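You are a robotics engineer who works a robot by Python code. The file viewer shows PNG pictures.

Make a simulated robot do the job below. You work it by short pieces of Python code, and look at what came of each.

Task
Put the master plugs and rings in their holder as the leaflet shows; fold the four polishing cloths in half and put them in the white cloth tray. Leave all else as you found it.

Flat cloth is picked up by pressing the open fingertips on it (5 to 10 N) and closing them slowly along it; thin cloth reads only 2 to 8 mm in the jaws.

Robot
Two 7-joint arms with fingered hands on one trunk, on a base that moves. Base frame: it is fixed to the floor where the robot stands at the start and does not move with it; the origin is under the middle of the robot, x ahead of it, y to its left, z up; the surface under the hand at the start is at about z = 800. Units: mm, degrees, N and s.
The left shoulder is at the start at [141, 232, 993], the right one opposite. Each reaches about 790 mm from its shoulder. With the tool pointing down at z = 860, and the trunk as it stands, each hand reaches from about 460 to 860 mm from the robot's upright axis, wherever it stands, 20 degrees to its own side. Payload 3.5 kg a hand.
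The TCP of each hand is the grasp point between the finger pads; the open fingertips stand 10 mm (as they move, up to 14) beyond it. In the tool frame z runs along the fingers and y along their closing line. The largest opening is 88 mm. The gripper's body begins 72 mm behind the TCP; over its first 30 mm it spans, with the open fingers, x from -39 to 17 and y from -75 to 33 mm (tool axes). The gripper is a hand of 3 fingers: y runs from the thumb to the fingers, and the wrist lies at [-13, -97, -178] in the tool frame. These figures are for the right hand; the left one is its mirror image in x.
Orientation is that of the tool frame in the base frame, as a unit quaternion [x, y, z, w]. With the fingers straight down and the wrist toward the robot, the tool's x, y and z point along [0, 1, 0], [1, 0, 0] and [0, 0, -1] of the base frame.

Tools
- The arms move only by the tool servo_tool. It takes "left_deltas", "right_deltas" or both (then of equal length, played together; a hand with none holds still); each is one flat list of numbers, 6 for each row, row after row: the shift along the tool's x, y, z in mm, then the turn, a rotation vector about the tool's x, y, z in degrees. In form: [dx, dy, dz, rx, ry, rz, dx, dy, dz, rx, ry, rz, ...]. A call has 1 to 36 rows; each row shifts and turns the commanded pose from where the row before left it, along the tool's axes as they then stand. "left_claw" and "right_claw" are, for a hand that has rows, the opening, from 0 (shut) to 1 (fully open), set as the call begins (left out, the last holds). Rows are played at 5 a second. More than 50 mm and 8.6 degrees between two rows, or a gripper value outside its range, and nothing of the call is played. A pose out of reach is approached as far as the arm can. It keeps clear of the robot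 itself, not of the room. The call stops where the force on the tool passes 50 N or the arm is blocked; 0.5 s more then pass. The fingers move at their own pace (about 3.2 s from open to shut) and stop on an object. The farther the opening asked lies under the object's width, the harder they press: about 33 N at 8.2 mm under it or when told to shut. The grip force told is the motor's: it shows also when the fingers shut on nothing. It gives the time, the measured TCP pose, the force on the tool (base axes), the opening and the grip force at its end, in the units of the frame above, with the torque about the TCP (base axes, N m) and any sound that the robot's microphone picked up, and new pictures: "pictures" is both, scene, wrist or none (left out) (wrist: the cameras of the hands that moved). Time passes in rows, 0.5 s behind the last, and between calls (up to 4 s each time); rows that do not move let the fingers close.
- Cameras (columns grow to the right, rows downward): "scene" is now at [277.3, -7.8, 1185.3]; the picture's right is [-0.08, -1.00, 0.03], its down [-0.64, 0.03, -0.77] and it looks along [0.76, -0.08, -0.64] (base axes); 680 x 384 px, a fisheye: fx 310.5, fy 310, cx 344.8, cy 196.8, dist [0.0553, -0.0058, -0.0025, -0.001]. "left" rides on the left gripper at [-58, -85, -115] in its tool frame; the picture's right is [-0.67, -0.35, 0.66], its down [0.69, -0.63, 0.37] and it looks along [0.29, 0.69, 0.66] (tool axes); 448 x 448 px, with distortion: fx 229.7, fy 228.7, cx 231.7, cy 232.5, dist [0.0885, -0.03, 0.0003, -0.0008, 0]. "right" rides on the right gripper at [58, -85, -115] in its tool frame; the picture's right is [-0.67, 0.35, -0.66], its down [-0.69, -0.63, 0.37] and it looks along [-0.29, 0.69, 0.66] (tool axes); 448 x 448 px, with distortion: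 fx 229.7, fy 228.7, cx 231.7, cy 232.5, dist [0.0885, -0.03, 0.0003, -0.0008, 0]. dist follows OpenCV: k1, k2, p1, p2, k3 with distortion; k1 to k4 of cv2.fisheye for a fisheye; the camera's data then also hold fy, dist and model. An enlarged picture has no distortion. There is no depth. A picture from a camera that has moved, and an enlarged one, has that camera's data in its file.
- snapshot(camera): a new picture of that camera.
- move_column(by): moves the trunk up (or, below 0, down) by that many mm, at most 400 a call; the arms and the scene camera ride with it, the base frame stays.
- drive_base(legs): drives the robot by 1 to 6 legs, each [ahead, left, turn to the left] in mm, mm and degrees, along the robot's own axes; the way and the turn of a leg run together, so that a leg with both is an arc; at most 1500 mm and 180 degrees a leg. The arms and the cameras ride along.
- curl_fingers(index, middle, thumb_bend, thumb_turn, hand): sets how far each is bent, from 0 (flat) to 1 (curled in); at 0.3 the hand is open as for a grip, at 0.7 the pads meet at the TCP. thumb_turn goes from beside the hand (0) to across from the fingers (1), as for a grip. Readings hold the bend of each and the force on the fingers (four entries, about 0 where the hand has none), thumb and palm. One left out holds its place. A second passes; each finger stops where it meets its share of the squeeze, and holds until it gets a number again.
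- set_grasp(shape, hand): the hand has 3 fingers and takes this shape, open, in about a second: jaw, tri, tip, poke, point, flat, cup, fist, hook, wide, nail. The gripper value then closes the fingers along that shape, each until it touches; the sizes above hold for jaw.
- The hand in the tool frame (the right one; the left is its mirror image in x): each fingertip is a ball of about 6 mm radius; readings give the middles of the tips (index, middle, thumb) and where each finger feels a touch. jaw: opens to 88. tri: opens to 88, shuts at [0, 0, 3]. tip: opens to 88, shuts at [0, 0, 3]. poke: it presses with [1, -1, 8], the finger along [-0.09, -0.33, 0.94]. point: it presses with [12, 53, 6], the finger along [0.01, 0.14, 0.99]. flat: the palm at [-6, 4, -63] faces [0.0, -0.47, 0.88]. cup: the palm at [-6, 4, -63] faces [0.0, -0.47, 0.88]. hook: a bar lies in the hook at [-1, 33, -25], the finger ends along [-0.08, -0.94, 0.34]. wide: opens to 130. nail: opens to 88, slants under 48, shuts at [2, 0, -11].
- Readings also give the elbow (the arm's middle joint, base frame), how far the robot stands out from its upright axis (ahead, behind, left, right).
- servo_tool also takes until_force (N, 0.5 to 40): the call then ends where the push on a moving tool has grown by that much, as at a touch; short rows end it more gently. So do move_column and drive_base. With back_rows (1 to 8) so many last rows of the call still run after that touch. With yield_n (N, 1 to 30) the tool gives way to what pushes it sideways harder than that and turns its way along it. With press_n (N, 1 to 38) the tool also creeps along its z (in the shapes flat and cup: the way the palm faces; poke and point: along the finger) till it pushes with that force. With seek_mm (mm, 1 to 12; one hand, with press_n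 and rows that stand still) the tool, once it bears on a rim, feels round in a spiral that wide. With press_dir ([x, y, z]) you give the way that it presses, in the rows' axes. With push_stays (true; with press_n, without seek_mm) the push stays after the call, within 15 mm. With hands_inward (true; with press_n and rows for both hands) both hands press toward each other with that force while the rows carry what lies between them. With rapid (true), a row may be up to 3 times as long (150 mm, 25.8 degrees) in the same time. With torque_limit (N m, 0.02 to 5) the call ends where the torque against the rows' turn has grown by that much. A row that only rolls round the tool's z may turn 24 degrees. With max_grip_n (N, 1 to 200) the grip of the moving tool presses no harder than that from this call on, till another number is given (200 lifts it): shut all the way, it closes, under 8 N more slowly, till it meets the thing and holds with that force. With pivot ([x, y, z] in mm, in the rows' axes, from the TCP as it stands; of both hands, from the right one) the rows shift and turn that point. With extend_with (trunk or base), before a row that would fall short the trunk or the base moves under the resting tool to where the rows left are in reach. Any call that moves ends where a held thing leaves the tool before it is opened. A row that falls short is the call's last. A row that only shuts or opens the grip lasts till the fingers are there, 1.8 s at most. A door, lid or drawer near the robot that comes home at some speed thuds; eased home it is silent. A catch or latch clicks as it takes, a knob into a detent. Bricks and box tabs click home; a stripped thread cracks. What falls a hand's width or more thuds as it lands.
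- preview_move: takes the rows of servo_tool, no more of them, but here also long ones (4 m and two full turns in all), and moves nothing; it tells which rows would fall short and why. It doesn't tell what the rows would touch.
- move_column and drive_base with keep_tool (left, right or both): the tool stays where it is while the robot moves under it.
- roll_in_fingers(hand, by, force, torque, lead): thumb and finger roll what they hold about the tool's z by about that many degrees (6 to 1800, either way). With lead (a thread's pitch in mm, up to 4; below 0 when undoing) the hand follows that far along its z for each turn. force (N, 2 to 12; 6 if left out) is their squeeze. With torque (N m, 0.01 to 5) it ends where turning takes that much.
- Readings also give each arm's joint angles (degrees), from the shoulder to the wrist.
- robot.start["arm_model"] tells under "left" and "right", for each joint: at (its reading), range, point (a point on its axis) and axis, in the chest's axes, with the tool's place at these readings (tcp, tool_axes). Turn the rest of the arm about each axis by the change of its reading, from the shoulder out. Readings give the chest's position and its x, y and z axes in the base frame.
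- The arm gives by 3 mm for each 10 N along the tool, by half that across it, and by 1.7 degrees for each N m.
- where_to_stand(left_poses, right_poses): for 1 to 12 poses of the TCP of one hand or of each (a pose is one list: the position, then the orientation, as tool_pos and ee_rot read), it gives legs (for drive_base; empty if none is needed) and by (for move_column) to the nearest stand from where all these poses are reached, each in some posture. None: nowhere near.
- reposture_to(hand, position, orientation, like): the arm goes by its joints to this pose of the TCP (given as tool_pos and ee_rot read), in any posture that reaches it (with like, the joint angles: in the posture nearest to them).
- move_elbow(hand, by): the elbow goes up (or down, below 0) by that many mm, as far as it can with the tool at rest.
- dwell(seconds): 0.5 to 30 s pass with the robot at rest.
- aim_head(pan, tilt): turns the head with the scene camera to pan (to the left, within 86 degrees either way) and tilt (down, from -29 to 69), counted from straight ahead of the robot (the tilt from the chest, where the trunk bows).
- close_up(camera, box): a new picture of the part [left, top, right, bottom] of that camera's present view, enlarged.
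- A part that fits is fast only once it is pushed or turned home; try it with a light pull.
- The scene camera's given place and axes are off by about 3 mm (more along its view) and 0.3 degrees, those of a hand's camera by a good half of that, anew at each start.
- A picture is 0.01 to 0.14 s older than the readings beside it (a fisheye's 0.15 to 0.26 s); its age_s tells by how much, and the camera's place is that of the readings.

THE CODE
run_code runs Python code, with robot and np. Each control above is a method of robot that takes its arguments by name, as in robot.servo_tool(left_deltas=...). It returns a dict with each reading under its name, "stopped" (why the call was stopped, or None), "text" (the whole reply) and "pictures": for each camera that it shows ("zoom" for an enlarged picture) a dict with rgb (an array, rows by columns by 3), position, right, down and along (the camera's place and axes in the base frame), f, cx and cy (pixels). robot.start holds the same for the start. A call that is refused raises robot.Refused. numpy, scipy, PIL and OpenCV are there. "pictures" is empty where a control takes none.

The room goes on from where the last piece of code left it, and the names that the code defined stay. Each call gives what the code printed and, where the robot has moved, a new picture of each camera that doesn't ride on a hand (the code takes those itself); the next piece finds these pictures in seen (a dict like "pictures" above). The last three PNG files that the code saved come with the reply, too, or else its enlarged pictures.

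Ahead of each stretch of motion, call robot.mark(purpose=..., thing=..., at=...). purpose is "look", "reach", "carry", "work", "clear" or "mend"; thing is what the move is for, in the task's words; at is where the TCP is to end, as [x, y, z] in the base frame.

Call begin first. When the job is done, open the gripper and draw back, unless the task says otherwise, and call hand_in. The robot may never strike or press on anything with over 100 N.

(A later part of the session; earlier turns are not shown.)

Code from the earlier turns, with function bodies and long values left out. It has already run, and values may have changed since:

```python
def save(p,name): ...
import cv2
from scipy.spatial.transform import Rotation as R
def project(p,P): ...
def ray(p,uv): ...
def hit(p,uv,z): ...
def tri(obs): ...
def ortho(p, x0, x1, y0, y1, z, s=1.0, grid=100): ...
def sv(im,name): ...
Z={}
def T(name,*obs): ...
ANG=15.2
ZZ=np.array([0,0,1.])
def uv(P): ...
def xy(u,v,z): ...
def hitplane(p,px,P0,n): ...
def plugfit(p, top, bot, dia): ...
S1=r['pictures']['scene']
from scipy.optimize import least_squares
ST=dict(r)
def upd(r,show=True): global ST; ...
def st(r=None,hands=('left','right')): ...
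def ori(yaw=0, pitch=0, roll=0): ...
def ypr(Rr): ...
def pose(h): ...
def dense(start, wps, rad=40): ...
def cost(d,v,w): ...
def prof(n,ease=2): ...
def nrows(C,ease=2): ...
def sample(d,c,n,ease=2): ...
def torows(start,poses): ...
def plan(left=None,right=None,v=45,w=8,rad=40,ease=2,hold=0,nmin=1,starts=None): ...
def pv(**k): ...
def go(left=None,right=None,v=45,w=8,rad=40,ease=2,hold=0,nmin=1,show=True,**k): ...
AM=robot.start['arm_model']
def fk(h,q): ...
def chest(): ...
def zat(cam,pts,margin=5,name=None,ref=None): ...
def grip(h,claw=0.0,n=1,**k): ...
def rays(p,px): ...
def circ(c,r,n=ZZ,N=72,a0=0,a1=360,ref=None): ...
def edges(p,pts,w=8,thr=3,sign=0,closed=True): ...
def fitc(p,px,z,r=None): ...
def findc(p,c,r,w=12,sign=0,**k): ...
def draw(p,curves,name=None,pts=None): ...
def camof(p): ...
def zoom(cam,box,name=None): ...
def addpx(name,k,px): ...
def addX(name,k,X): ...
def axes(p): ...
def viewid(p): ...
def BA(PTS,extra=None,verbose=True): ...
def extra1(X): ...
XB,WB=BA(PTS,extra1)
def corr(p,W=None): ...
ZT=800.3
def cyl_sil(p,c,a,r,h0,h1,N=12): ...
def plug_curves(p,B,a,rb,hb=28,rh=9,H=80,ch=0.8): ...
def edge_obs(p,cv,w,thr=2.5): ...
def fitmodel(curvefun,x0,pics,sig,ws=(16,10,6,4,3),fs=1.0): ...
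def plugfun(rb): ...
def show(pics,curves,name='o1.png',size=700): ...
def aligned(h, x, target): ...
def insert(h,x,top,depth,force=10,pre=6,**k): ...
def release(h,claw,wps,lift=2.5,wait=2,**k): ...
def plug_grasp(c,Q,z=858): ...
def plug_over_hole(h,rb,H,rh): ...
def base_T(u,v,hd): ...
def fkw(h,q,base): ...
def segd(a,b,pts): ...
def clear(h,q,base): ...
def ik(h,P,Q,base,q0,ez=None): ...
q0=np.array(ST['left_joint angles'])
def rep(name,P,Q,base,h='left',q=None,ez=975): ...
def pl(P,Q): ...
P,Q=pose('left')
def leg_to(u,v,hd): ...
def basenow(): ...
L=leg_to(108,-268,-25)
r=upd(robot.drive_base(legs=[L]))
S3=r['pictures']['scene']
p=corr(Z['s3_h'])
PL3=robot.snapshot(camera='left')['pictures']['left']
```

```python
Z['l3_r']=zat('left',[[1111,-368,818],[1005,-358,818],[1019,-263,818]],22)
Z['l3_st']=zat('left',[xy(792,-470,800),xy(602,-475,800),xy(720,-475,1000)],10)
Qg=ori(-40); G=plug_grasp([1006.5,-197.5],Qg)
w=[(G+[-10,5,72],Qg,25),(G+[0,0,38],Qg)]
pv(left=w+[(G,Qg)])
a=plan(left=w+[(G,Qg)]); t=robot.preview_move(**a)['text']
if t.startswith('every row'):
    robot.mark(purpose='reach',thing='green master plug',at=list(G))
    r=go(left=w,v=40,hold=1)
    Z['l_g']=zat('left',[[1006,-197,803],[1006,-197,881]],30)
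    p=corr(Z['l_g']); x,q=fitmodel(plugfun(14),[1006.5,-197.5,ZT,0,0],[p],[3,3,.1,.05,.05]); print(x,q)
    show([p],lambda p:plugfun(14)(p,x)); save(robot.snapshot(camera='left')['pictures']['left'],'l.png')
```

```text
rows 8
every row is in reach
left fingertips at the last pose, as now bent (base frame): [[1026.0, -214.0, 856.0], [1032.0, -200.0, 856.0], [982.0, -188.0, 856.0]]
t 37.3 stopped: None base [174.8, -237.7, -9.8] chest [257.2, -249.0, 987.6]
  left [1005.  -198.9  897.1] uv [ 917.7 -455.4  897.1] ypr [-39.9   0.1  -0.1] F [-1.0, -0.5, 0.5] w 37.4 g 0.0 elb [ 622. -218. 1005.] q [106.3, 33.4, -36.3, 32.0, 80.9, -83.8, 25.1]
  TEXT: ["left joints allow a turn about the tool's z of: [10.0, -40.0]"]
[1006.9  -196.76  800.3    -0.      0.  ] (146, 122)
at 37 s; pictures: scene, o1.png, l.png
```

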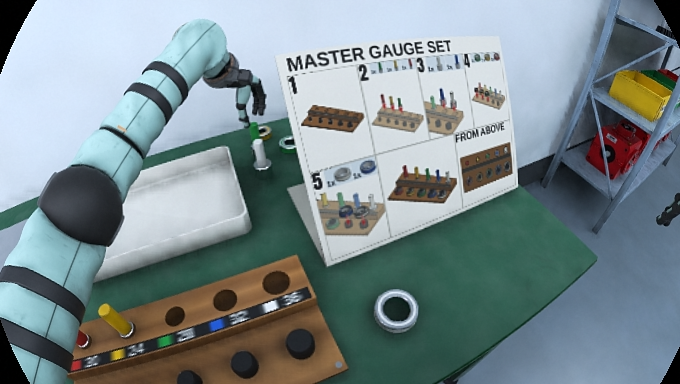

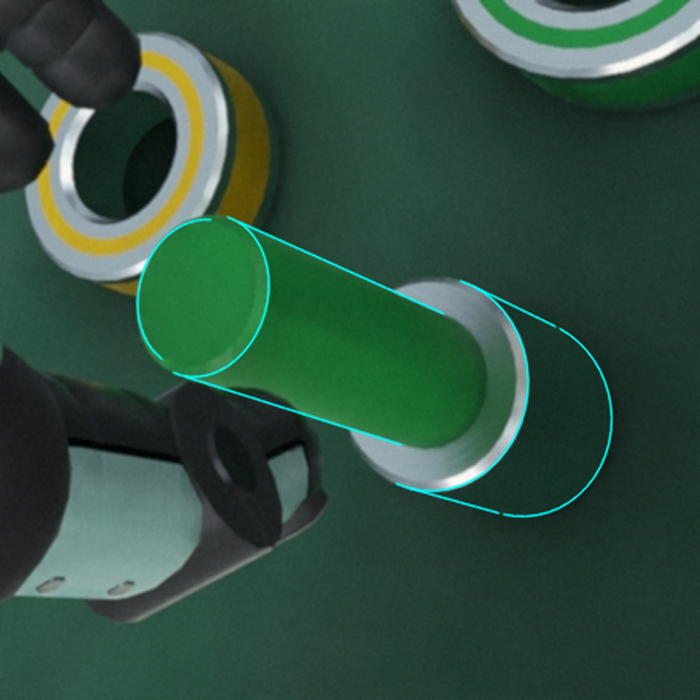

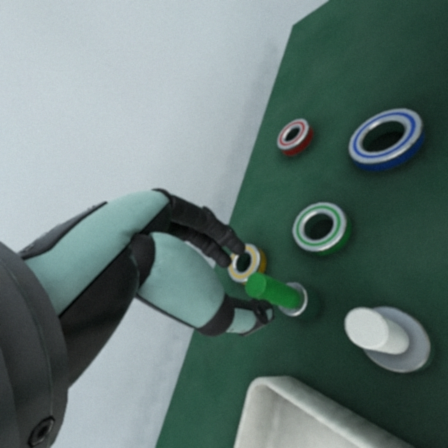

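```python
RG={'red':[1113,-370,818],'blue':[1008,-361,818],'green':[1021,-265,818],'yellow':[1083,-198,818]}
for n,c in RG.items(): Z['l4_'+n]=zat('left',circ(c,32),8)
Z['l4_w']=zat('left',[[938,-210,803],[938,-210,881]],30)
G=plug_grasp(x[:3],Qg)
OFF=np.array([1.8,-1.8,0])
H=XB['H2']+OFF; Qh=ori(-85); Ph=plug_grasp(H,Qh,897)
w=[(G+xy(-8,8,68),Qg,20),(xy(860,-380,932),ori(-45),50),([Ph[0],Ph[1],935],Qh,25),(Ph,Qh)]
a=plan(left=[(G,Qg,0)]+w); t=robot.preview_move(**a)['text']; print(t)
if t.startswith('every row'):
    r=go(left=[(G,Qg)],v=25)
    r=grip('left',0.0,max_grip_n=20); ZG=ST['left_tool_pos'][2]
    robot.mark(purpose='carry',thing='green master plug',at=list(Ph-[0,0,33]))
    r=go(left=w,v=40,hold=2)
    x1,x2,Hm=plug_over_hole('left',14,H,14.55); print('expected z',ST['left_tool_pos'][2]-ZG+ZT+1.2)
```

```text
every row is in reach
left fingertips at the last pose, as now bent (base frame): [[633.0, -120.0, 893.0], [647.0, -115.0, 893.0], [621.0, -71.0, 893.0]]
t 38.6 stopped: None base [174.8, -237.7, -9.8] chest [257.2, -249.1, 987.6]
  left [1005.8 -199.   857.6] uv [ 918.4 -455.7  857.6] ypr [-39.9   0.1  -0.1] F [-0.8, -0.3, 0.0] w 37.4 g 0.0 elb [ 625. -210.  980.] q [101.4, 33.4, -36.6, 35.4, 79.0, -80.1, 25.2]
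  TEXT: ["left joints allow a turn about the tool's z of: [10.0, -50.0]"]
t 40.7 stopped: None base [174.8, -237.7, -9.8] chest [257.4, -249.0, 987.6]
  left [1005.9 -198.7  857.2] uv [ 918.6 -455.5  857.2] ypr [-39.9   0.1  -0.1] F [-2.0, 0.3, -0.2] w 8.5 g 13.6 elb [ 625. -210.  980.] q [101.4, 33.5, -36.6, 35.4, 79.0, -80.2, 25.3]
  TEXT: ["left joints allow a turn about the tool's z of: [10.0, -50.0]"]
  tips [[-4.9, 8.7, 2.5], [10.1, 9.9, 2.7], [-2.0, -12.2, 1.7]] ff [6.4, 6.7, 0.1, 0.0, 11.6, 0.0]
t 43.0 stopped: stopped in row 10 (left hand): the held thing left the tool; the commanded pose is now the measured one base [174.8, -237.7, -9.9] chest [256.8, -248.5, 987.6]
  left [ 780.5 -117.4  933.9] uv [ 722.4 -317.9  933.9] ypr [-65.   -0.2   0.3] F [-0.8, -0.2, -0.4] w 0.0 g 3.5 elb [609.   9. 966.] q [77.1, 70.8, -21.9, 107.6, 117.8, -102.6, 42.8]
  TEXT: ["left joints allow a turn about the tool's z of: [60.0, -140.0]", 'stopped in row 10 (left hand): the held thing left the tool; the commanded pose is now the measured one']
hand only [ 782.68 -114.14  878.22    3.18    3.27] (36, 23)
hole [631.64 -94.71] (0, 0)
hole [630.07 -93.86] (40, 40)
both [ 783.56 -113.94  877.66    3.19    2.13] (85, 40) off [151.92 -19.23  47.37]
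expected z 878.1999999999999
at 43 s; pictures: scene, o1.png
```

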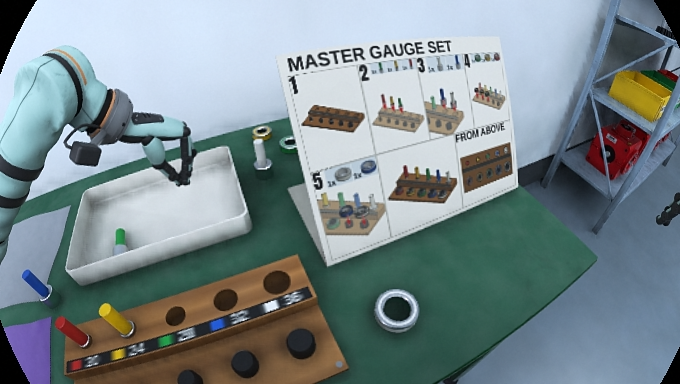

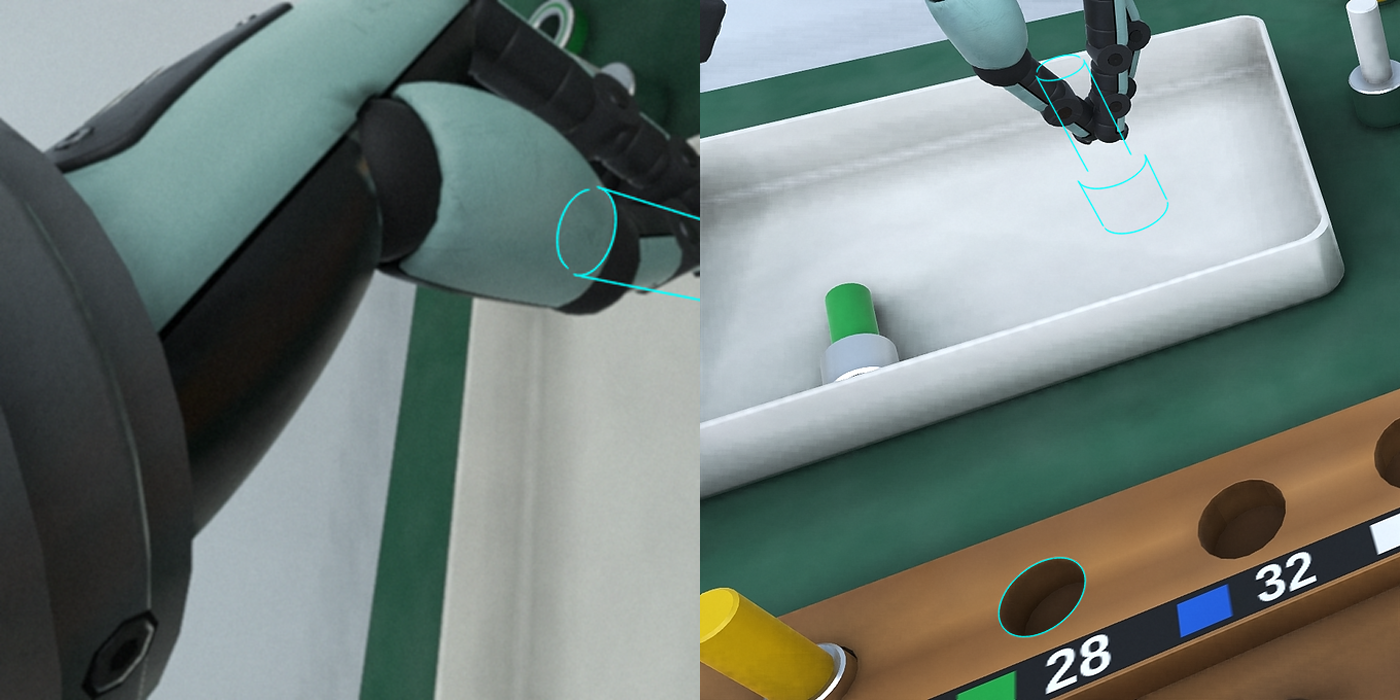

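```python
print(r['text'])
S4=robot.snapshot(camera='scene')['pictures']['scene']
Z['g1']=zoom('scene',[90,212,150,272],'z1.png')
PL4=robot.snapshot(camera='left')['pictures']['left']; save(PL4,'l.png')
Z['hand']=zoom('scene',[120,100,220,200],'z2.png')
print(uv(hit(S4,(120,240),815)))
```

```text
time: 43.0
left_tool_pos: [780.5, -117.4, 933.9]
left_ee_rot: [0.939, 0.344, 0.002, -0.003]
left_ft_force: [-0.8, -0.2, -0.4]
left_moment: [0.06, -0.13, 0.13]
left_width: 0.0
left_gripper_force: 3.5
left_shape: jaw
left_bend: [0.7, 0.71, 0.7, 1.0]
left_finger forces: [0.1, 0.1, 0.0, 0.0, 0.1, 0.0]
left_fingertips: [[-5.2, 2.1, 3.3], [9.7, 4.1, 2.7], [0.9, -4.2, 3.6]]
left_joint angles: [77.1, 70.8, -21.9, 107.6, 117.8, -102.6, 42.8]
left_elbow: [585.0, 168.0, 966.0]
right_tool_pos: [502.1, -696.6, 980.7]
right_ee_rot: [0.818, 0.576, 0.001, 0.0]
right_ft_force: [0.0, 0.2, -0.1]
right_moment: [-0.11, 0.15, 0.03]
right_width: 87.8
right_gripper_force: 0.0
right_shape: jaw
right_bend: [0.3, 0.3, 0.3, 0.97]
right_finger forces: [0.1, 0.0, 0.0, 0.0, 0.0, 0.1]
right_fingertips: [[4.6, 49.2, 2.1], [-8.5, 49.5, 2.7], [1.1, -49.6, 0.6]]
right_joint angles: [124.3, 134.8, -72.7, 134.6, -110.1, 94.8, -168.5]
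right_elbow: [145.0, -752.0, 1058.0]
left joints allow a turn about the tool's z of: [60.0, -140.0]
trunk travel left (down, up): [-82.0, 372.0]
robot x, y, heading: [174.8, -237.7, -9.9]
stands out: [620.0, 260.0, 540.0, 590.0]
chest position: [256.8, -248.5, 987.6]
chest axes: [[0.9198, -0.1595, -0.3585], [0.1711, 0.9853, 0.0005], [0.3531, -0.0618, 0.9335]]
head pan, tilt: [0.0, 22.0]
stopped in row 10 (left hand): the held thing left the tool; the commanded pose is now the measured one
[ 779.58 -154.54  815.  ]
at 45 s; pictures: z1.png, l.png, z2.png
```

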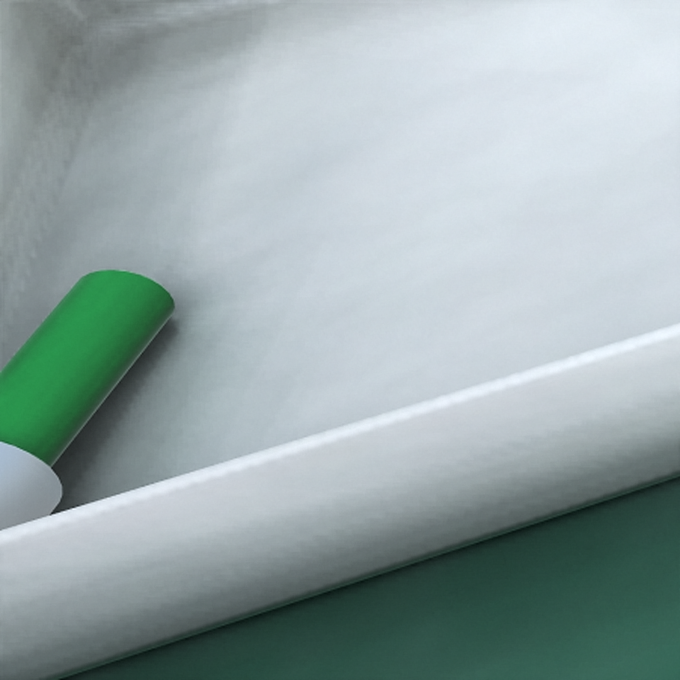

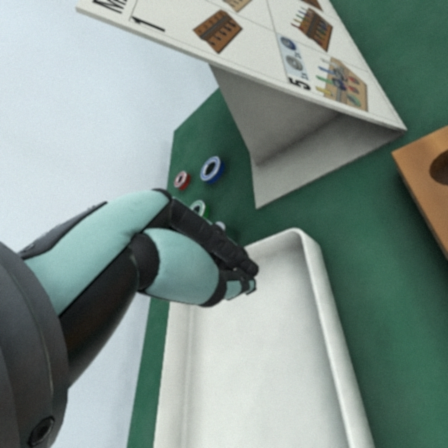

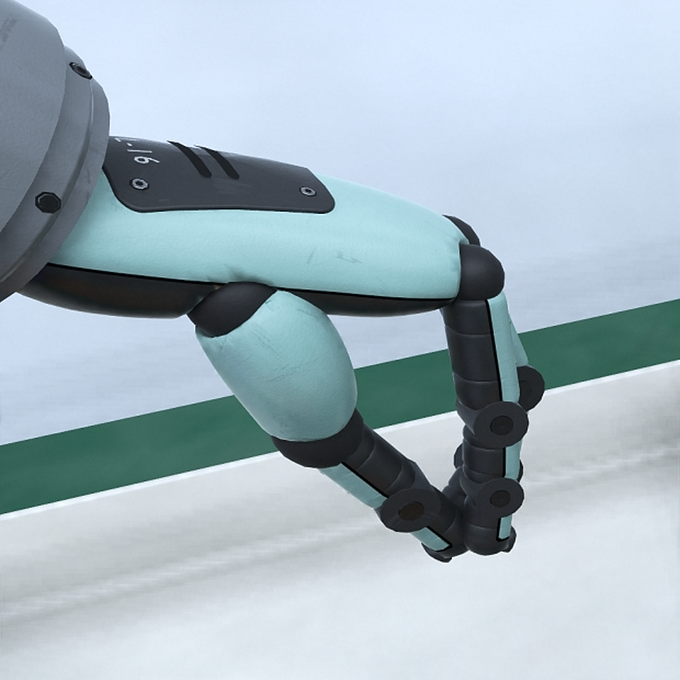

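```python
S4=robot.snapshot(camera='scene')['pictures']['scene']; save(S4,'s.png')
Z['g1']=zoom('scene',[55,180,175,295],'z1.png')
Z['g1l']=zoom('left',[150,330,400,448],'z2.png')
```

```text
at 45 s; pictures: s.png, z1.png, z2.png
```

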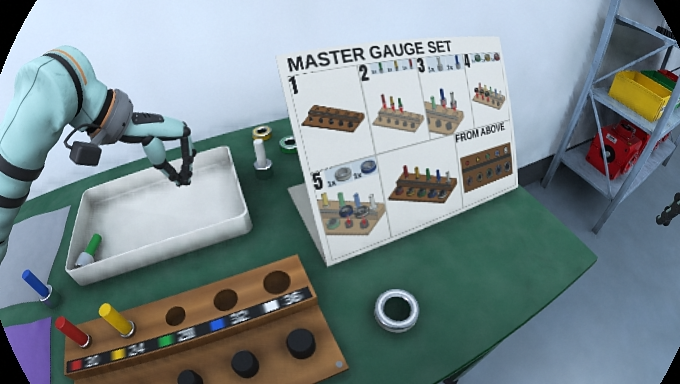

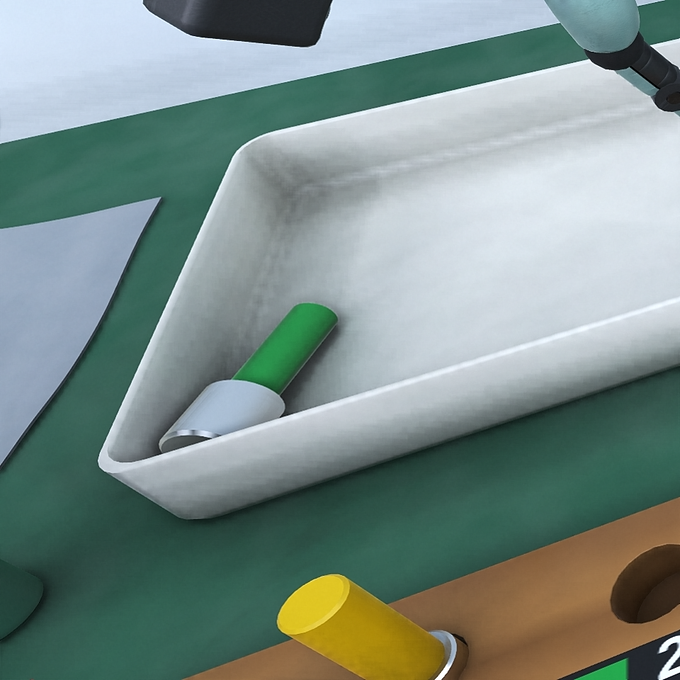

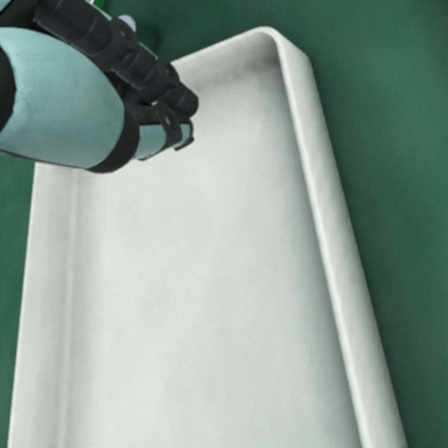

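```python
def lyfun(rb):
    def f(p,x):
        a=np.array([np.cos(np.radians(x[3]))*np.cos(np.radians(x[4])),np.sin(np.radians(x[3]))*np.cos(np.radians(x[4])),np.sin(np.radians(x[4]))]); B=x[:3]
        s1,d=cyl_sil(p,B,a,rb,1,27); s2,_=cyl_sil(p,B,a,9,34,78,N=20)
        return s1+s2+[circ(B+a*0.8,rb,a,24,-70,70,d),circ(B+a*27.2,rb,a,24,-90,90,d),circ(B+a*79.2,9,a,24,-90,90,d)]
    return f
p=corr(Z['g1'])
e1=hit(p,(316,318),817); e0=hit(p,(190,448),817); print(uv(e0),uv(e1),np.linalg.norm(e1-e0))
an=np.degrees(np.arctan2(*(e1-e0)[1::-1]))
xl,q=fitmodel(lyfun(14),list(e0)+[an,0],[p],[6,6,.5,8,.3],ws=(20,14,8,5,3)); print(xl,q,uv(xl[:3]),xl[3]-ANG)
# tray rim corners from two stands
pt=corr(Z['tray'])
for zr in(845,850,855):
    print(zr,[np.round(uv(hit(pt,px,zr)),1)[:2] for px in[(46,259),(500,197),(645,353),(84,457)]], np.round(uv(hit(p,(92,478),zr)),1)[:2],np.round(uv(hit(p,(243,138),zr)),1)[:2])
print('bottom',uv(hit(pt,(300,479),ZT)),uv(hit(pt,(560,425),ZT)), 'rim',[uv(hit(pt,(300,417),z))[0] for z in(845,850,855)])
show([p],lambda p:lyfun(14)(p,xl))
```

```text
[738.32 -73.31 817.  ] [ 798.97 -106.46  817.  ] 69.11920271904376
[728.09 116.87 816.88  -6.6   -0.13] (123, 90) [733.26 -78.12 816.88] -21.797934106508418
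845 [array([924.1, -64. ]), array([ 927.6, -388.8]), array([ 708.1, -390.8]), array([707.7, -66.2])] [708.9 -67.5] [925.9 -66.4]
850 [array([914.4, -64.2]), array([ 917.9, -384.3]), array([ 701.6, -386.3]), array([701.2, -66.4])] [703.7 -72.3] [917.5 -71.2]
855 [array([904.8, -64.5]), array([ 908.2, -379.8]), array([ 695.1, -381.7]), array([694.6, -66.7])] [698.5 -77. ] [909. -76.]
bottom [ 709.24 -177.43  800.3 ] [ 710.7  -341.39  800.3 ] rim [np.float64(707.7823221111477), np.float64(701.2766041751283), np.float64(694.770886239109)]
at 45 s; pictures: o1.png
```

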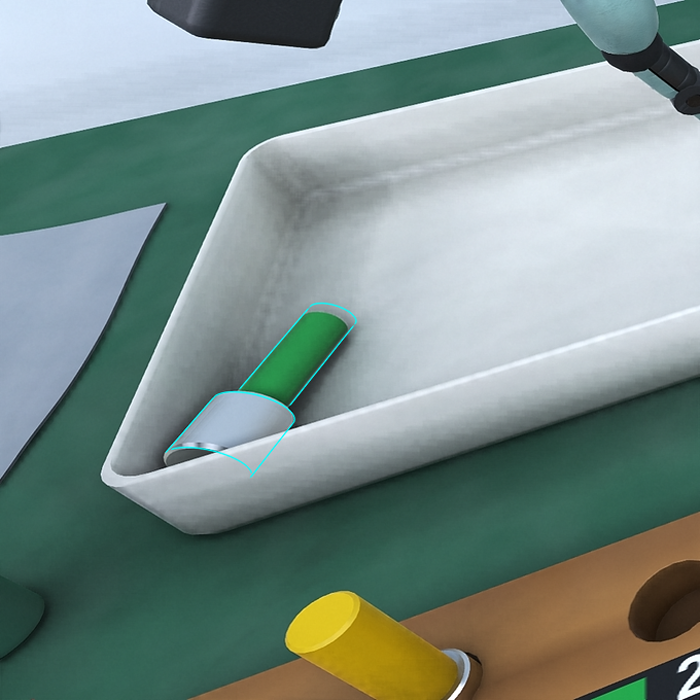

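```python
Z['g2']=zat('scene',[xy(720,-60,800),xy(720,-100,835),xy(815,-120,800),xy(815,-90,830)],8,'z1.png')
p=corr(Z['g2'])
for z0,t0 in((817,-5),(820,-6),(823,-6),(817,0),(823,0)):
    B0=hit(corr(Z['g1']),(190,448),z0)
    xl,q=fitmodel(lyfun(14),list(B0)+[-10,t0],[p],[6,6,2,8,3],ws=(30,20,14,8,5,3)); print(xl,q,uv(xl[:3]),xl[3]-ANG)
    if z0==820: xl0=xl
show([p],lambda p:lyfun(14)(p,xl0))
```

```text
[728.99 116.72 816.93  -0.46  -5.39] (120, 106) [734.09 -78.5  816.93] -15.659967765831057
[726.88 114.02 819.4   -0.1   -5.66] (121, 110) [731.35 -80.55 819.4 ] -15.299086093093337
[724.89 111.46 821.72   0.25  -5.9 ] (121, 108) [728.76 -82.5  821.72] -14.94770121329617
[729.13 116.91 816.74  -0.52  -5.33] (120, 107) [734.28 -78.35 816.74] -15.716030144833613
[725.05 111.68 821.52   0.2   -5.85] (121, 108) [728.97 -82.33 821.52] -15.004146767633156
at 45 s; pictures: z1.png, o1.png
```

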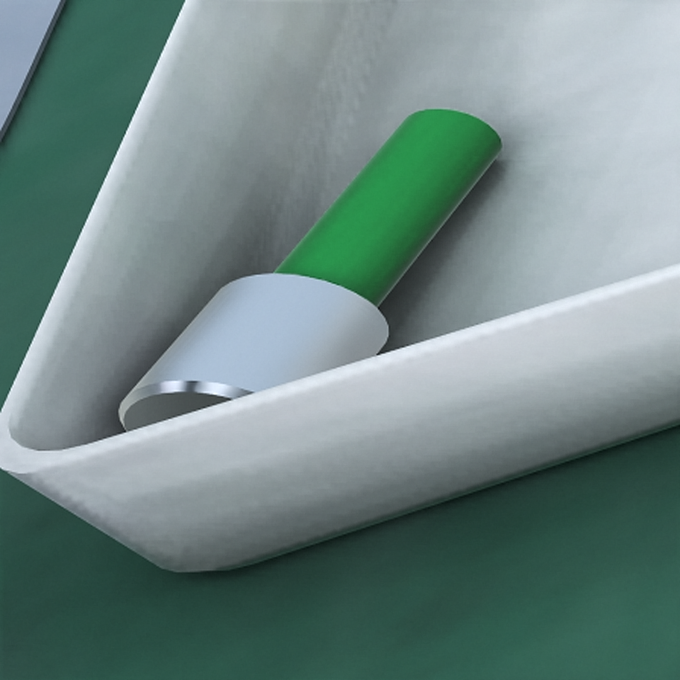

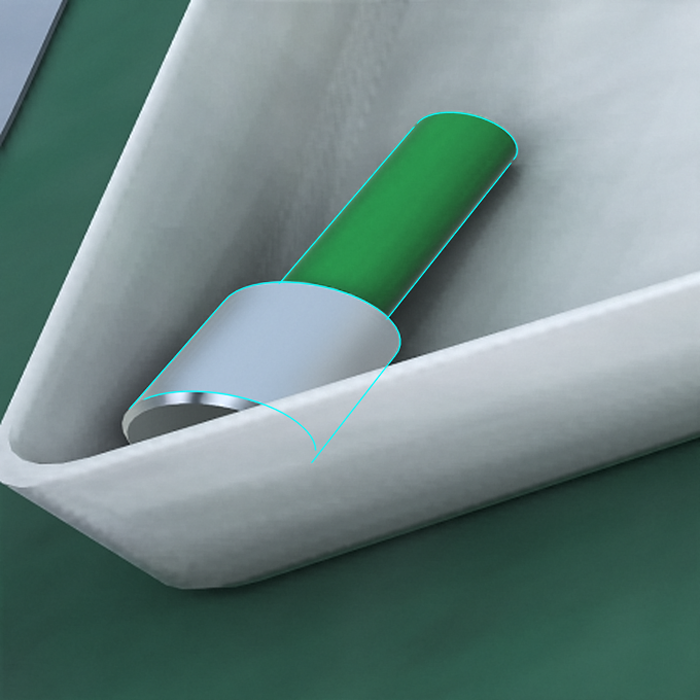

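```python
P,Q=pose('left'); p=corr(Z['hand'])
ys=np.arange(-110,50,0.25); zs=np.arange(-130,20,0.25); Yg,Zg=np.meshgrid(ys,zs)
W=P+Q.apply(np.stack([np.full_like(Yg,-6),Yg,Zg],-1).reshape(-1,3)); q=project(p,W).reshape(Yg.shape+(2,)).astype(np.float32)
im=cv2.remap(p['rgb'],q[...,0],q[...,1],cv2.INTER_LINEAR).copy()
for y in range(-100,50,10): cv2.line(im,((y+110)*4,0),((y+110)*4,600),(255,0,0) if y==0 else (255,255,0),1)
for z in range(-120,20,10): cv2.line(im,(0,(z+130)*4),(640,(z+130)*4),(255,0,0) if z==0 else (255,255,0),1)
sv(im,'o1.png')
print(Q.inv().apply(p['position']-P))
base=base_T(*basenow()); qn=np.array(ST['left_joint angles'])
axl=np.array([np.cos(np.radians(xl0[3]))*np.cos(np.radians(xl0[4])),np.sin(np.radians(xl0[3]))*np.cos(np.radians(xl0[4])),np.sin(np.radians(xl0[4]))])
GP=xl0[:3]+axl*58; print(uv(GP))
for roll in(0,15,25,35):
    for ez in(950,1050,1150):
        qq=rep('r%d e%d'%(roll,ez),GP,ori(74.7,8,roll),base,q=np.array([90,60,-40,90,100,-130,150]),ez=ez)
    pv(left=[(GP+[0,0,90],ori(74.7,8,roll)),(GP,ori(74.7,8,roll))])
```

```text
[-362.59  -91.79 -251.57]
[787.02 -95.78 813.68]
r0 e950    err  10.4 q [ 142.   72. -145.   97.  120. -102.  170.] elb [ 584.  -38. 1140.] clr [419. 221. 216. 274. 381.]
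r0 e1050   err  10.4 q [ 142.   72. -145.   97.  120. -102.  170.] elb [ 584.  -38. 1140.] clr [419. 221. 216. 274. 381.]
r0 e1150   err  10.4 q [ 142.   72. -145.   97.  120. -102.  170.] elb [ 584.  -38. 1140.] clr [419. 221. 216. 274. 381.]
rows 21
every row is in reach
left fingertips at the last pose, as now bent (base frame): [[792.0, 117.0, 811.0], [777.0, 117.0, 811.0], [785.0, 110.0, 811.0]]
r15 e950   err   0.1 q [ 128.   72. -126.   86.  135. -126.  170.] elb [ 604.  -42. 1099.] clr [403. 213. 208. 279. 380.]
r15 e1050  err   0.0 q [ 128.   72. -126.   86.  135. -126.  170.] elb [ 604.  -42. 1099.] clr [403. 213. 208. 279. 380.]
r15 e1150  err   0.0 q [ 137.   66. -144.   86.  136. -111.  161.] elb [ 599.  -72. 1129.] clr [384. 213. 208. 279. 380.]
rows 21
every row is in reach
left fingertips at the last pose, as now bent (base frame): [[791.0, 117.0, 810.0], [776.0, 117.0, 814.0], [784.0, 110.0, 812.0]]
r25 e950   err   0.1 q [ 120.   69. -119.   76.  145. -140.  170.] elb [ 616.  -57. 1074.] clr [384. 217. 212. 279. 380.]
r25 e1050  err   0.0 q [ 120.   69. -119.   76.  145. -140.  170.] elb [ 616.  -57. 1074.] clr [384. 217. 212. 279. 380.]
r25 e1150  err   0.0 q [ 133.   60. -145.   76.  146. -118.  153.] elb [ 609.  -99. 1114.] clr [352. 217. 212. 279. 380.]
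rows 22
every row is in reach
left fingertips at the last pose, as now bent (base frame): [[790.0, 117.0, 809.0], [776.0, 116.0, 815.0], [784.0, 110.0, 812.0]]
r35 e950   err   0.1 q [ 116.   63. -118.   65.  158. -153.  170.] elb [ 626.  -82. 1055.] clr [355. 226. 221. 278. 380.]
r35 e1050  err   0.0 q [ 116.   63. -118.   65.  158. -153.  170.] elb [ 626.  -82. 1055.] clr [355. 226. 221. 278. 380.]
r35 e1150  err   0.0 q [ 128.   55. -145.   64.  157. -128.  148.] elb [ 619. -123. 1090.] clr [322. 224. 221. 278. 380.]
rows 22
every row is in reach
left fingertips at the last pose, as now bent (base frame): [[789.0, 117.0, 809.0], [776.0, 116.0, 817.0], [783.0, 110.0, 812.0]]
at 45 s; pictures: scene, o1.png
```

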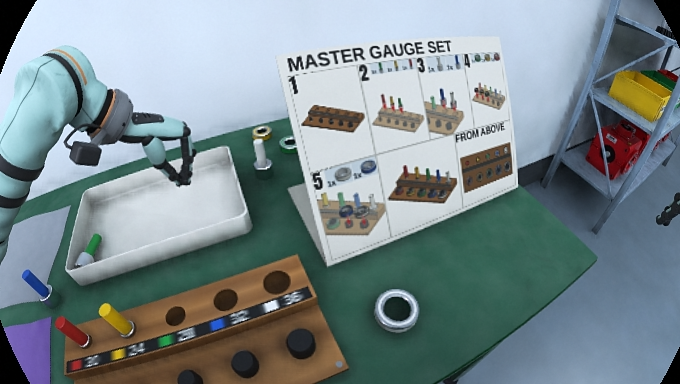

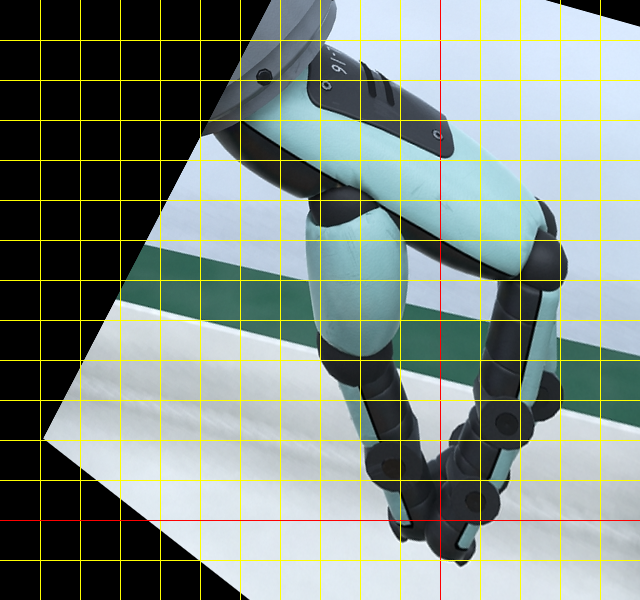

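```python
Qp=ori(74.7,10,30)
def lying_grasp(xl,Qp,d=61):
    a=np.array([np.cos(np.radians(xl[3]))*np.cos(np.radians(xl[4])),np.sin(np.radians(xl[3]))*np.cos(np.radians(xl[4])),np.sin(np.radians(xl[4]))])
    return xl[:3]+a*d-Qp.apply([1.5,0,2.5]),a
GP,axl=lying_grasp(xl0+np.array([0.7,1.2,0,0,0]),Qp)
HV=GP-Qp.apply([0,0,65])
print(uv(GP),uv(HV),'D in tool',Qp.inv().apply(-axl))
axr=np.cross(axl,ZZ); angr=np.arccos(axl[2]); axr/=np.linalg.norm(axr)
Qup=R.from_euler('z',-20,degrees=True)*R.from_rotvec(axr*angr)*Qp; print('tool z upright',uv(Qup.apply([0,0,1])),'y',uv(Qup.apply([0,1,0])))
Qmid=R.from_rotvec(axr*angr*0.45)*Qp
seq=[(xy(800,-150,925),ori(40,5,15),50),(HV,Qp,0),(GP,Qp,0),(xy(775,-108,858),Qmid,10),(xy(850,-200,875),Qup,0),(xy(850,-200,864),Qup,0)]
rows=torows(pose('left'),[(s[0],s[1]) for s in seq]); print(robot.preview_move(left_deltas=rows)['text'])
q=np.array([120,69,-119,76,145,-140,170.])
for i,s in enumerate(seq[1:]): q=rep(str(i),s[0],s[1],base,q=q,ez=1050)
```

```text
[793.28 -96.5  814.78] [ 822.05 -114.51  870.21] D in tool [0.91 0.02 0.41]
tool z upright [ 0.82 -0.4  -0.41] y [ 0.43  0.9  -0.02]
left hand would fall short: row 4, 5, 6 (row 4: joint 3, 7 at its end (1 is at the shoulder); short by 21.0 mm and 18.0 degrees; another posture of the arm reaches the last pose; with extend_with the robot looks for a place from which the rows are in reach)
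left fingertips at the last pose, as now bent (base frame): [[879.0, 32.0, 869.0], [873.0, 32.0, 855.0], [874.0, 25.0, 863.0]]
0          err   0.0 q [ 121.   58. -118.   54.  161. -161.  170.] elb [ 625. -112. 1071.] clr [328. 202. 197. 283. 369.]
1          err   0.0 q [ 118.   64. -119.   68.  151. -148.  170.] elb [ 623.  -78. 1062.] clr [360. 218. 213. 277. 379.]
2          err  62.3 q [ 150.   77. -145.   97.  120. -102.  170.] elb [ 565.  -16. 1156.] clr [434. 231. 226. 272. 383.]
3          err   0.1 q [  43.   48.   -6.  119.   30. -116.  170.] elb [538.   1. 794.] clr [408. 212. 207. 210. 293.]
4          err   0.1 q [  42.   47.   -6.  119.   28. -114.  170.] elb [533.   3. 790.] clr [409. 211. 206. 211. 291.]
at 45 s; pictures: scene
```

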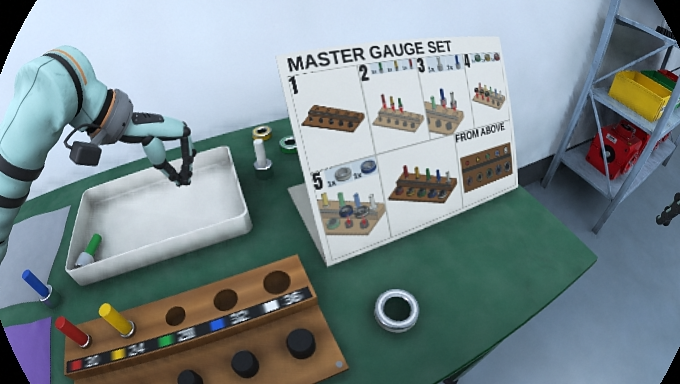

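```python
def ik_ez(h,P,Q,base,ez,q0,n7=None):
    lo,hi=np.array(AM[h]['range']).T; lo=lo.copy(); hi=hi.copy(); lo[6]-=90; hi[6]+=90; Qm=Q.as_matrix()
    def f(q):
        p,M,pts=fkw(h,q,base); return np.concatenate([p-P,R.from_matrix(M@Qm.T).as_rotvec()*300,[(pts[3][2]-ez)*0.2],(q-q0)*0.002])
    s=least_squares(f,np.clip(q0,lo+3,hi-3),bounds=(lo+2,hi-2),max_nfev=80); return s.x,np.linalg.norm(s.fun[:6])
for TP in[(850,-200),(860,-300)]:
  for psi in(0,-30,-60,-90,-120):
    Qu=R.from_euler('z',psi,degrees=True)*R.from_rotvec(axr*angr)*Qp
    for ez in(930,1050):
        q,e=ik_ez('left',xy(*TP,864),Qu,base,ez,np.array([80,60,-40,100,60,-100,150.]))
        print(TP,psi,ez,round(e,1),np.round(q),np.round(uv(fkw('left',q,base)[2][3])),np.round(uv(fkw('left',q,base)[2][5])))
```

```text
(850, -200) 0 930 0.0 [  73.   68.  -53.  111.   77. -154.  239.] [605.  -4. 930.] [ 672. -284.  929.]
(850, -200) 0 1050 0.0 [ 111.   73. -103.  111.   83. -131.  248.] [ 614.  -29. 1050.] [ 672. -284.  929.]
(850, -200) -30 930 0.0 [ 47.  80. -29. 121.  40. -95. 189.] [549.  84. 930.] [ 654. -183.  929.]
(850, -200) -30 1050 0.0 [103.  93. -99. 123.  40. -87. 212.] [ 564.   62. 1050.] [ 654. -183.  929.]
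(850, -200) -60 930 0.0 [ 22.  83.  -3. 113.  40. -40. 143.] [499. 129. 930.] [688. -87. 929.]
(850, -200) -60 1050 0.0 [ 82. 105. -81. 115.   7. -32. 191.] [ 517.  109. 1050.] [688. -87. 929.]
(850, -200) -90 930 0.0 [ 30.  82.  -7.  90. -63.  34. 199.] [515. 117. 930.] [766. -21. 929.]
(850, -200) -90 1050 0.0 [  97.  101. -100.   92.   21.   26.  137.] [ 533.   95. 1050.] [766. -22. 929.]
(850, -200) -120 930 0.6 [ 59.  70. -19.  52. 162. -91.  24.] [582.  34. 913.] [867.  -4. 930.]
(850, -200) -120 1050 4.4 [ 60.  70. -20.  52. 162. -91.  24.] [583.  34. 916.] [867.  -5. 934.]
(860, -300) 0 930 0.0 [  86.   52.  -62.   95.   84. -162.  248.] [ 629. -101.  930.] [ 682. -384.  929.]
(860, -300) 0 1050 0.0 [ 116.   55. -105.   95.   92. -132.  250.] [ 630. -128. 1050.] [ 682. -384.  929.]
(860, -300) -30 930 0.0 [  73.   68.  -53.  112.   44. -107.  198.] [605.  -2. 930.] [ 664. -283.  929.]
(860, -300) -30 1050 0.0 [ 111.   74. -103.  113.   51.  -97.  219.] [ 613.  -28. 1050.] [ 664. -283.  929.]
(860, -300) -60 930 0.0 [ 54.  78. -34. 111.  34. -53. 158.] [564.  67. 930.] [ 698. -187.  929.]
(860, -300) -60 1050 0.0 [ 106.   89. -102.  112.   18.  -46.  194.] [ 578.   44. 1050.] [ 698. -187.  929.]
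(860, -300) -90 930 0.0 [ 53.  78. -30.  91. 109. -26.  59.] [562.  69. 930.] [ 776. -122.  929.]
(860, -300) -90 1050 2.6 [ 83.  89. -74.  93. 162.  -9.  12.] [ 571.   63. 1011.] [ 775. -123.  932.]
(860, -300) -120 930 0.1 [ 72.  66. -38.  54. 162. -75.  19.] [606.  -7. 927.] [ 877. -104.  929.]
(860, -300) -120 1050 4.4 [ 72.  67. -39.  55. 162. -74.  19.] [606.  -5. 931.] [ 876. -105.  934.]
at 45 s; pictures: none, as the robot has not moved
```

```python
Qp=ori(-105.3,-6,-18)
GP,axl=lying_grasp(xl0+np.array([0.7,1.2,0,0,0]),Qp,66)
HV=GP-Qp.apply([0,0,55])
print(uv(GP),uv(HV),'D in tool',Qp.inv().apply(-axl))
w=[(xy(790,-150,925),ori(-95,-4,-12),40),(HV,Qp)]
t=robot.preview_move(**plan(left=[w[0],(HV,Qp,0),(GP,Qp)]))['text']; print(t)
qq=rep('pick',GP,Qp,base,q=qn)
if t.startswith('every row'):
    robot.mark(purpose='mend',thing='green master plug',at=list(GP))
    r=go(left=w,v=40,hold=2,left_claw=0.3)
    a=zat('left',[xl0[:3],xl0[:3]+axl*80],30,'z1.png'); b=zat('scene',[xl0[:3],xl0[:3]+axl*80,HV],15,'z2.png')
    pics=[corr(a),corr(b)]; pics[1]['position']=pics[1]['position']+[0.7,1.2,0]
    xl,q=fitmodel(lyfun(14),xl0+np.array([0.7,1.2,0,0,0]),pics,[4,4,2,4,1],ws=(16,10,6,4,3)); print(xl,q,uv(xl[:3]))
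    show(pics,lambda p:lyfun(14)(p,xl))
```

```text
[794.98 -97.02 815.72] [ 809.93 -106.78  867.74] D in tool [-0.98 -0.01  0.21]
left hand would fall short: row 6, 7 (row 6: joint 5 at its end (1 is at the shoulder); short by 27.0 mm and 5.0 degrees; another posture of the arm reaches the last pose; with extend_with the robot looks for a place from which the rows are in reach)
left fingertips at the last pose, as now bent (base frame): [[787.0, 112.0, 815.0], [801.0, 112.0, 810.0], [794.0, 119.0, 814.0]]
pick       err   8.5 q [  70.   70.  -23.   51.  162. -149.  -11.] elb [600.  12. 942.] clr [414. 412. 356. 432. 333.]
at 45 s; pictures: scene
```

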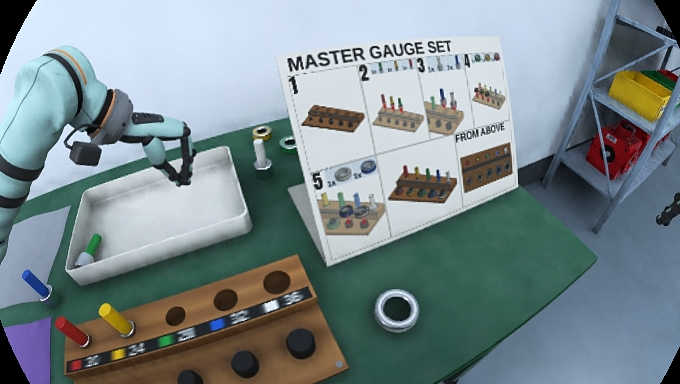

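```python
for roll in(-12,-8,-4,0):
    Qp=ori(-105.3,-6,roll)
    GP,axl=lying_grasp(xl0+np.array([0.7,1.2,0,0,0]),Qp,66); HV=GP-Qp.apply([0,0,55])
    w=[(xy(785,-150,925),ori(-95,-4,roll*.6),40),(HV,Qp)]
    print(roll,robot.preview_move(**plan(left=[w[0],(HV,Qp,0),(GP,Qp)]))['text'].split('\n')[0]); rep('pick',GP,Qp,base,q=qn); rep('hov',HV,Qp,base,q=qn)
```

```text
-12 every row is in reach
pick       err   0.0 q [  71.   78.  -36.   58.  161. -130.  -28.] elb [588.  39. 968.] clr [425. 416. 356. 436. 337.]
hov        err  12.1 q [  75.   73.  -23.   55.  162. -147.  -11.] elb [600.  17. 968.] clr [417. 402. 340. 421. 322.]
-8 every row is in reach
pick       err   0.0 q [  67.   80.  -33.   63.  157. -123.  -32.] elb [579.  53. 968.] clr [429. 415. 355. 438. 337.]
hov        err   0.0 q [  73.   76.  -23.   59.  162. -143.  -15.] elb [592.  32. 970.] clr [423. 406. 341. 427. 323.]
-4 every row is in reach
pick       err   0.0 q [  63.   82.  -30.   67.  154. -117.  -37.] elb [570.  65. 969.] clr [431. 416. 355. 439. 337.]
hov        err   0.0 q [  68.   79.  -21.   65.  158. -134.  -21.] elb [581.  50. 972.] clr [428. 406. 341. 430. 323.]
0 every row is in reach
pick       err   0.0 q [  58.   84.  -26.   72.  151. -111.  -41.] elb [560.  77. 969.] clr [432. 416. 355. 441. 337.]
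hov        err   0.0 q [  63.   82.  -17.   71.  155. -126.  -26.] elb [569.  66. 971.] clr [431. 407. 341. 433. 323.]
at 45 s; pictures: scene
```

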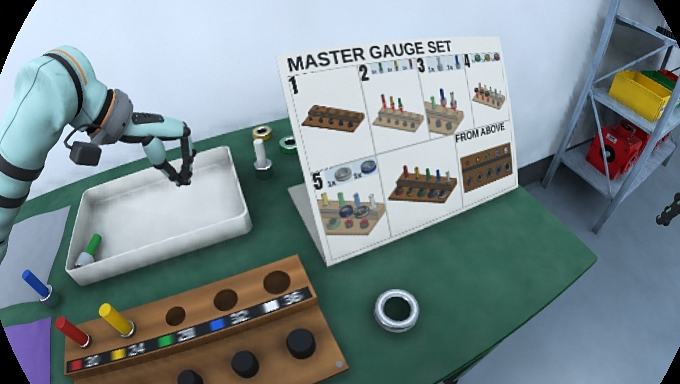

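```python
Qp=ori(-105.3,-6,-7)
GP,axl=lying_grasp(xl0+np.array([0.7,1.2,0,0,0]),Qp,66); HV=GP-Qp.apply([0,0,52])
w=[(xy(785,-145,920),ori(-95,-4,-4),40),(HV,Qp)]
robot.mark(purpose='mend',thing='green master plug',at=list(GP))
r=go(left=w,v=40,hold=2,left_claw=0.3)
a=zat('left',[xl0[:3],xl0[:3]+axl*80],30,'z1.png'); b=zat('scene',[xl0[:3],xl0[:3]+axl*80,HV],15,'z2.png')
pics=[corr(a),corr(b)]; pics[1]['position']=pics[1]['position']+[0.7,1.2,0]
xl,q=fitmodel(lyfun(14),xl0+np.array([0.7,1.2,0,0,0]),pics,[4,4,2,4,1],ws=(16,10,6,4,3)); print(xl,q,uv(xl[:3]))
show(pics,lambda p:lyfun(14)(p,xl)); print(ST['left_fingertips'])
```

```text
t 47.7 stopped: None base [174.8, -237.7, -9.8] chest [256.5, -247.8, 988.1]
  left [799.2 109.3 867.7] uv [ 799.9 -104.1  867.7] ypr [-105.1   -5.9   -7.2] F [-0.2, -0.6, 0.4] w 25.1 g 0.1 elb [589.  44. 964.] q [68.7, 76.7, -19.4, 63.8, 160.1, -139.3, -14.8]
  TEXT: ["left joints allow a turn about the tool's z of: [0.0, -160.0]"]
[727.26 114.85 819.71  -0.12  -5.64] (201, 163) [731.93 -79.85 819.71]
[[-5.0, 18.9, 3.3], [9.3, 18.5, 3.0], [-0.8, -19.6, 3.1]]
at 48 s; pictures: scene, z1.png, z2.png, o1.png
```

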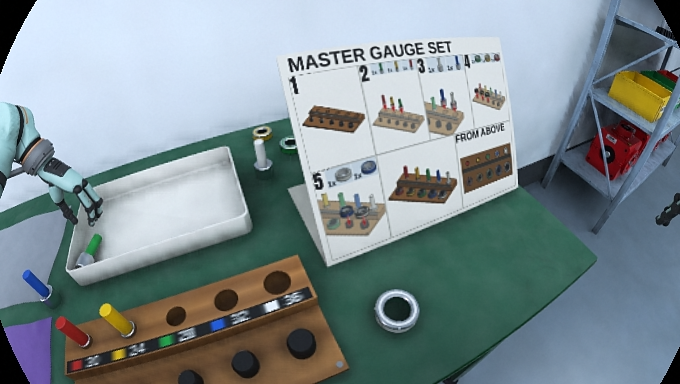

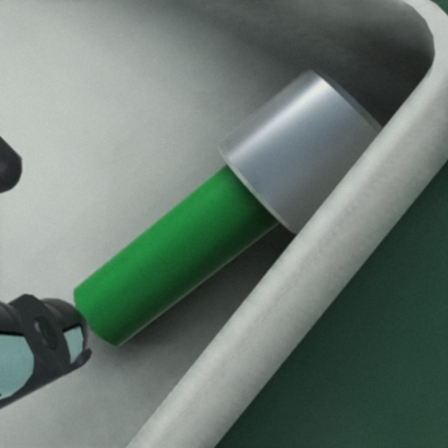

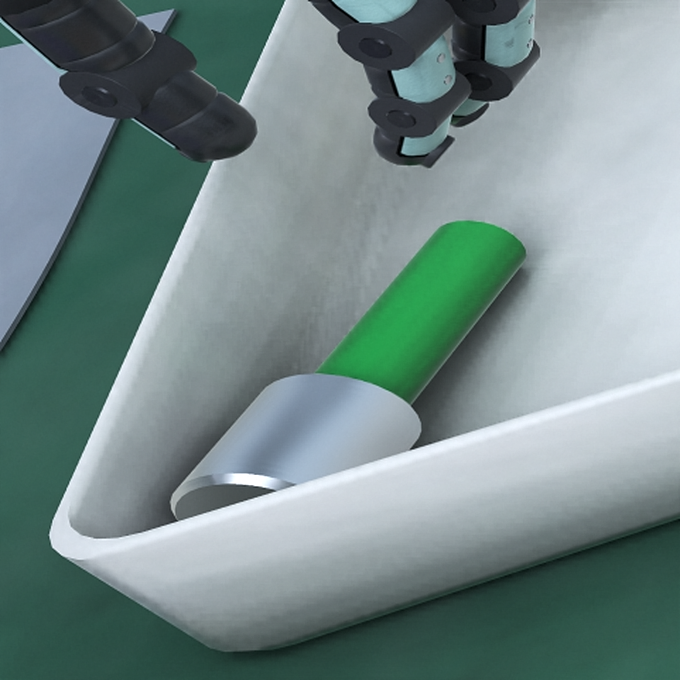

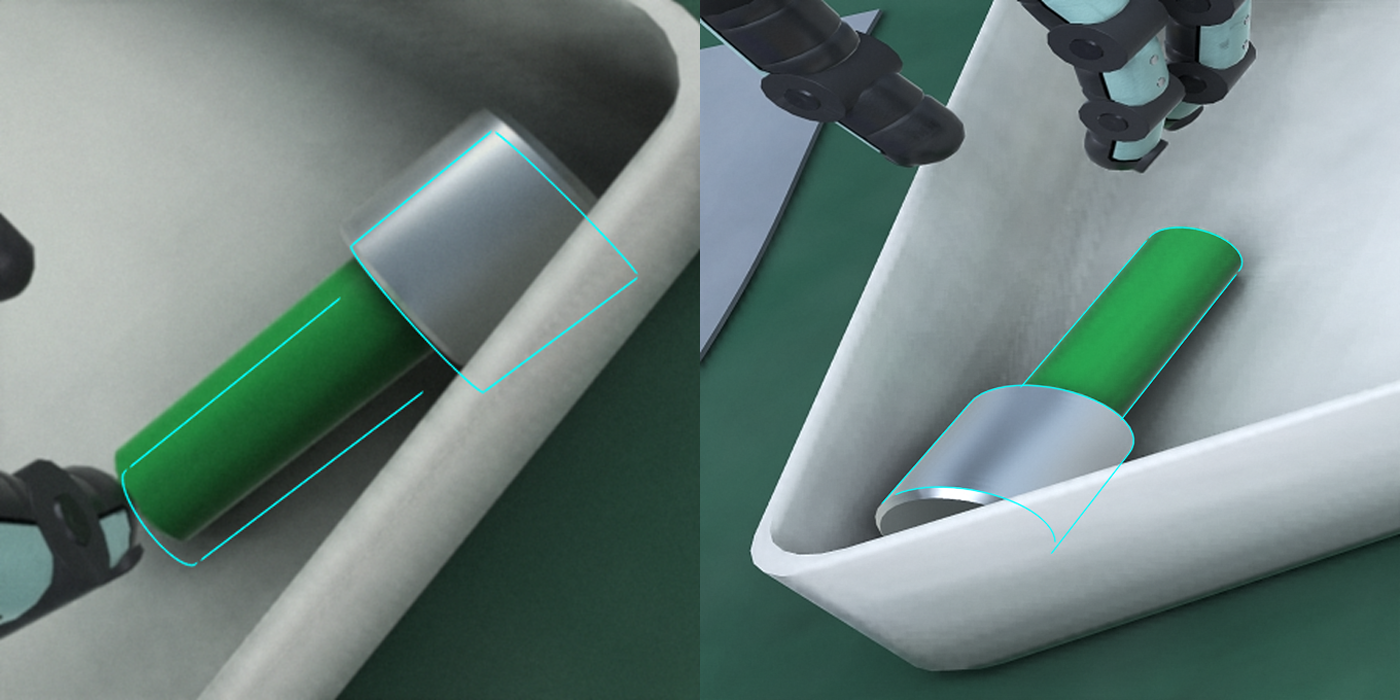

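```python
for z0 in(821,823):
    d=(xl[:3]-pics[1]['position']); d/=d[2]
    x0=xl.copy(); x0[:3]+=d*(z0-xl[2])
    xa,q=fitmodel(lyfun(14),x0,pics,[4,4,2,4,1],ws=(20,16,10,6,4,3)); print(xa,q,uv(xa[:3]))
for z in(819.5,821,822.5):
    x0=xa.copy(); x0[2]=z
    xb,q=fitmodel(lyfun(14),x0,pics[:1],[4,4,.01,4,.1],ws=(16,10,6,4,3)); print('hand',xb,q,uv(xb[:3]))
show(pics,lambda p:lyfun(14)(p,xa))
print('rim',[uv(hit(pics[0],px,845)) for px in[(296,234),(381,128),(130,443)]])
```

```text
[725.   111.93 822.37   0.06  -5.75] (229, 182) [728.99 -82.07 822.37]
[724.97 111.89 822.42   0.1   -5.8 ] (227, 183) [728.94 -82.11 822.42]
hand [726.91 110.89 819.5   -0.    -5.81] (113, 89) [730.55 -83.58 819.5 ]
hand [726.14 111.56 821.    -0.11  -5.79] (126, 94) [729.98 -82.73 821.  ]
hand [726.22 112.26 822.5   -0.26  -5.82] (125, 89) [730.25 -82.07 822.5 ]
rim [array([762.86, -69.04, 845.  ]), array([736.92, -69.14, 845.  ]), array([814.61, -68.61, 845.  ])]
at 48 s; pictures: o1.png
```

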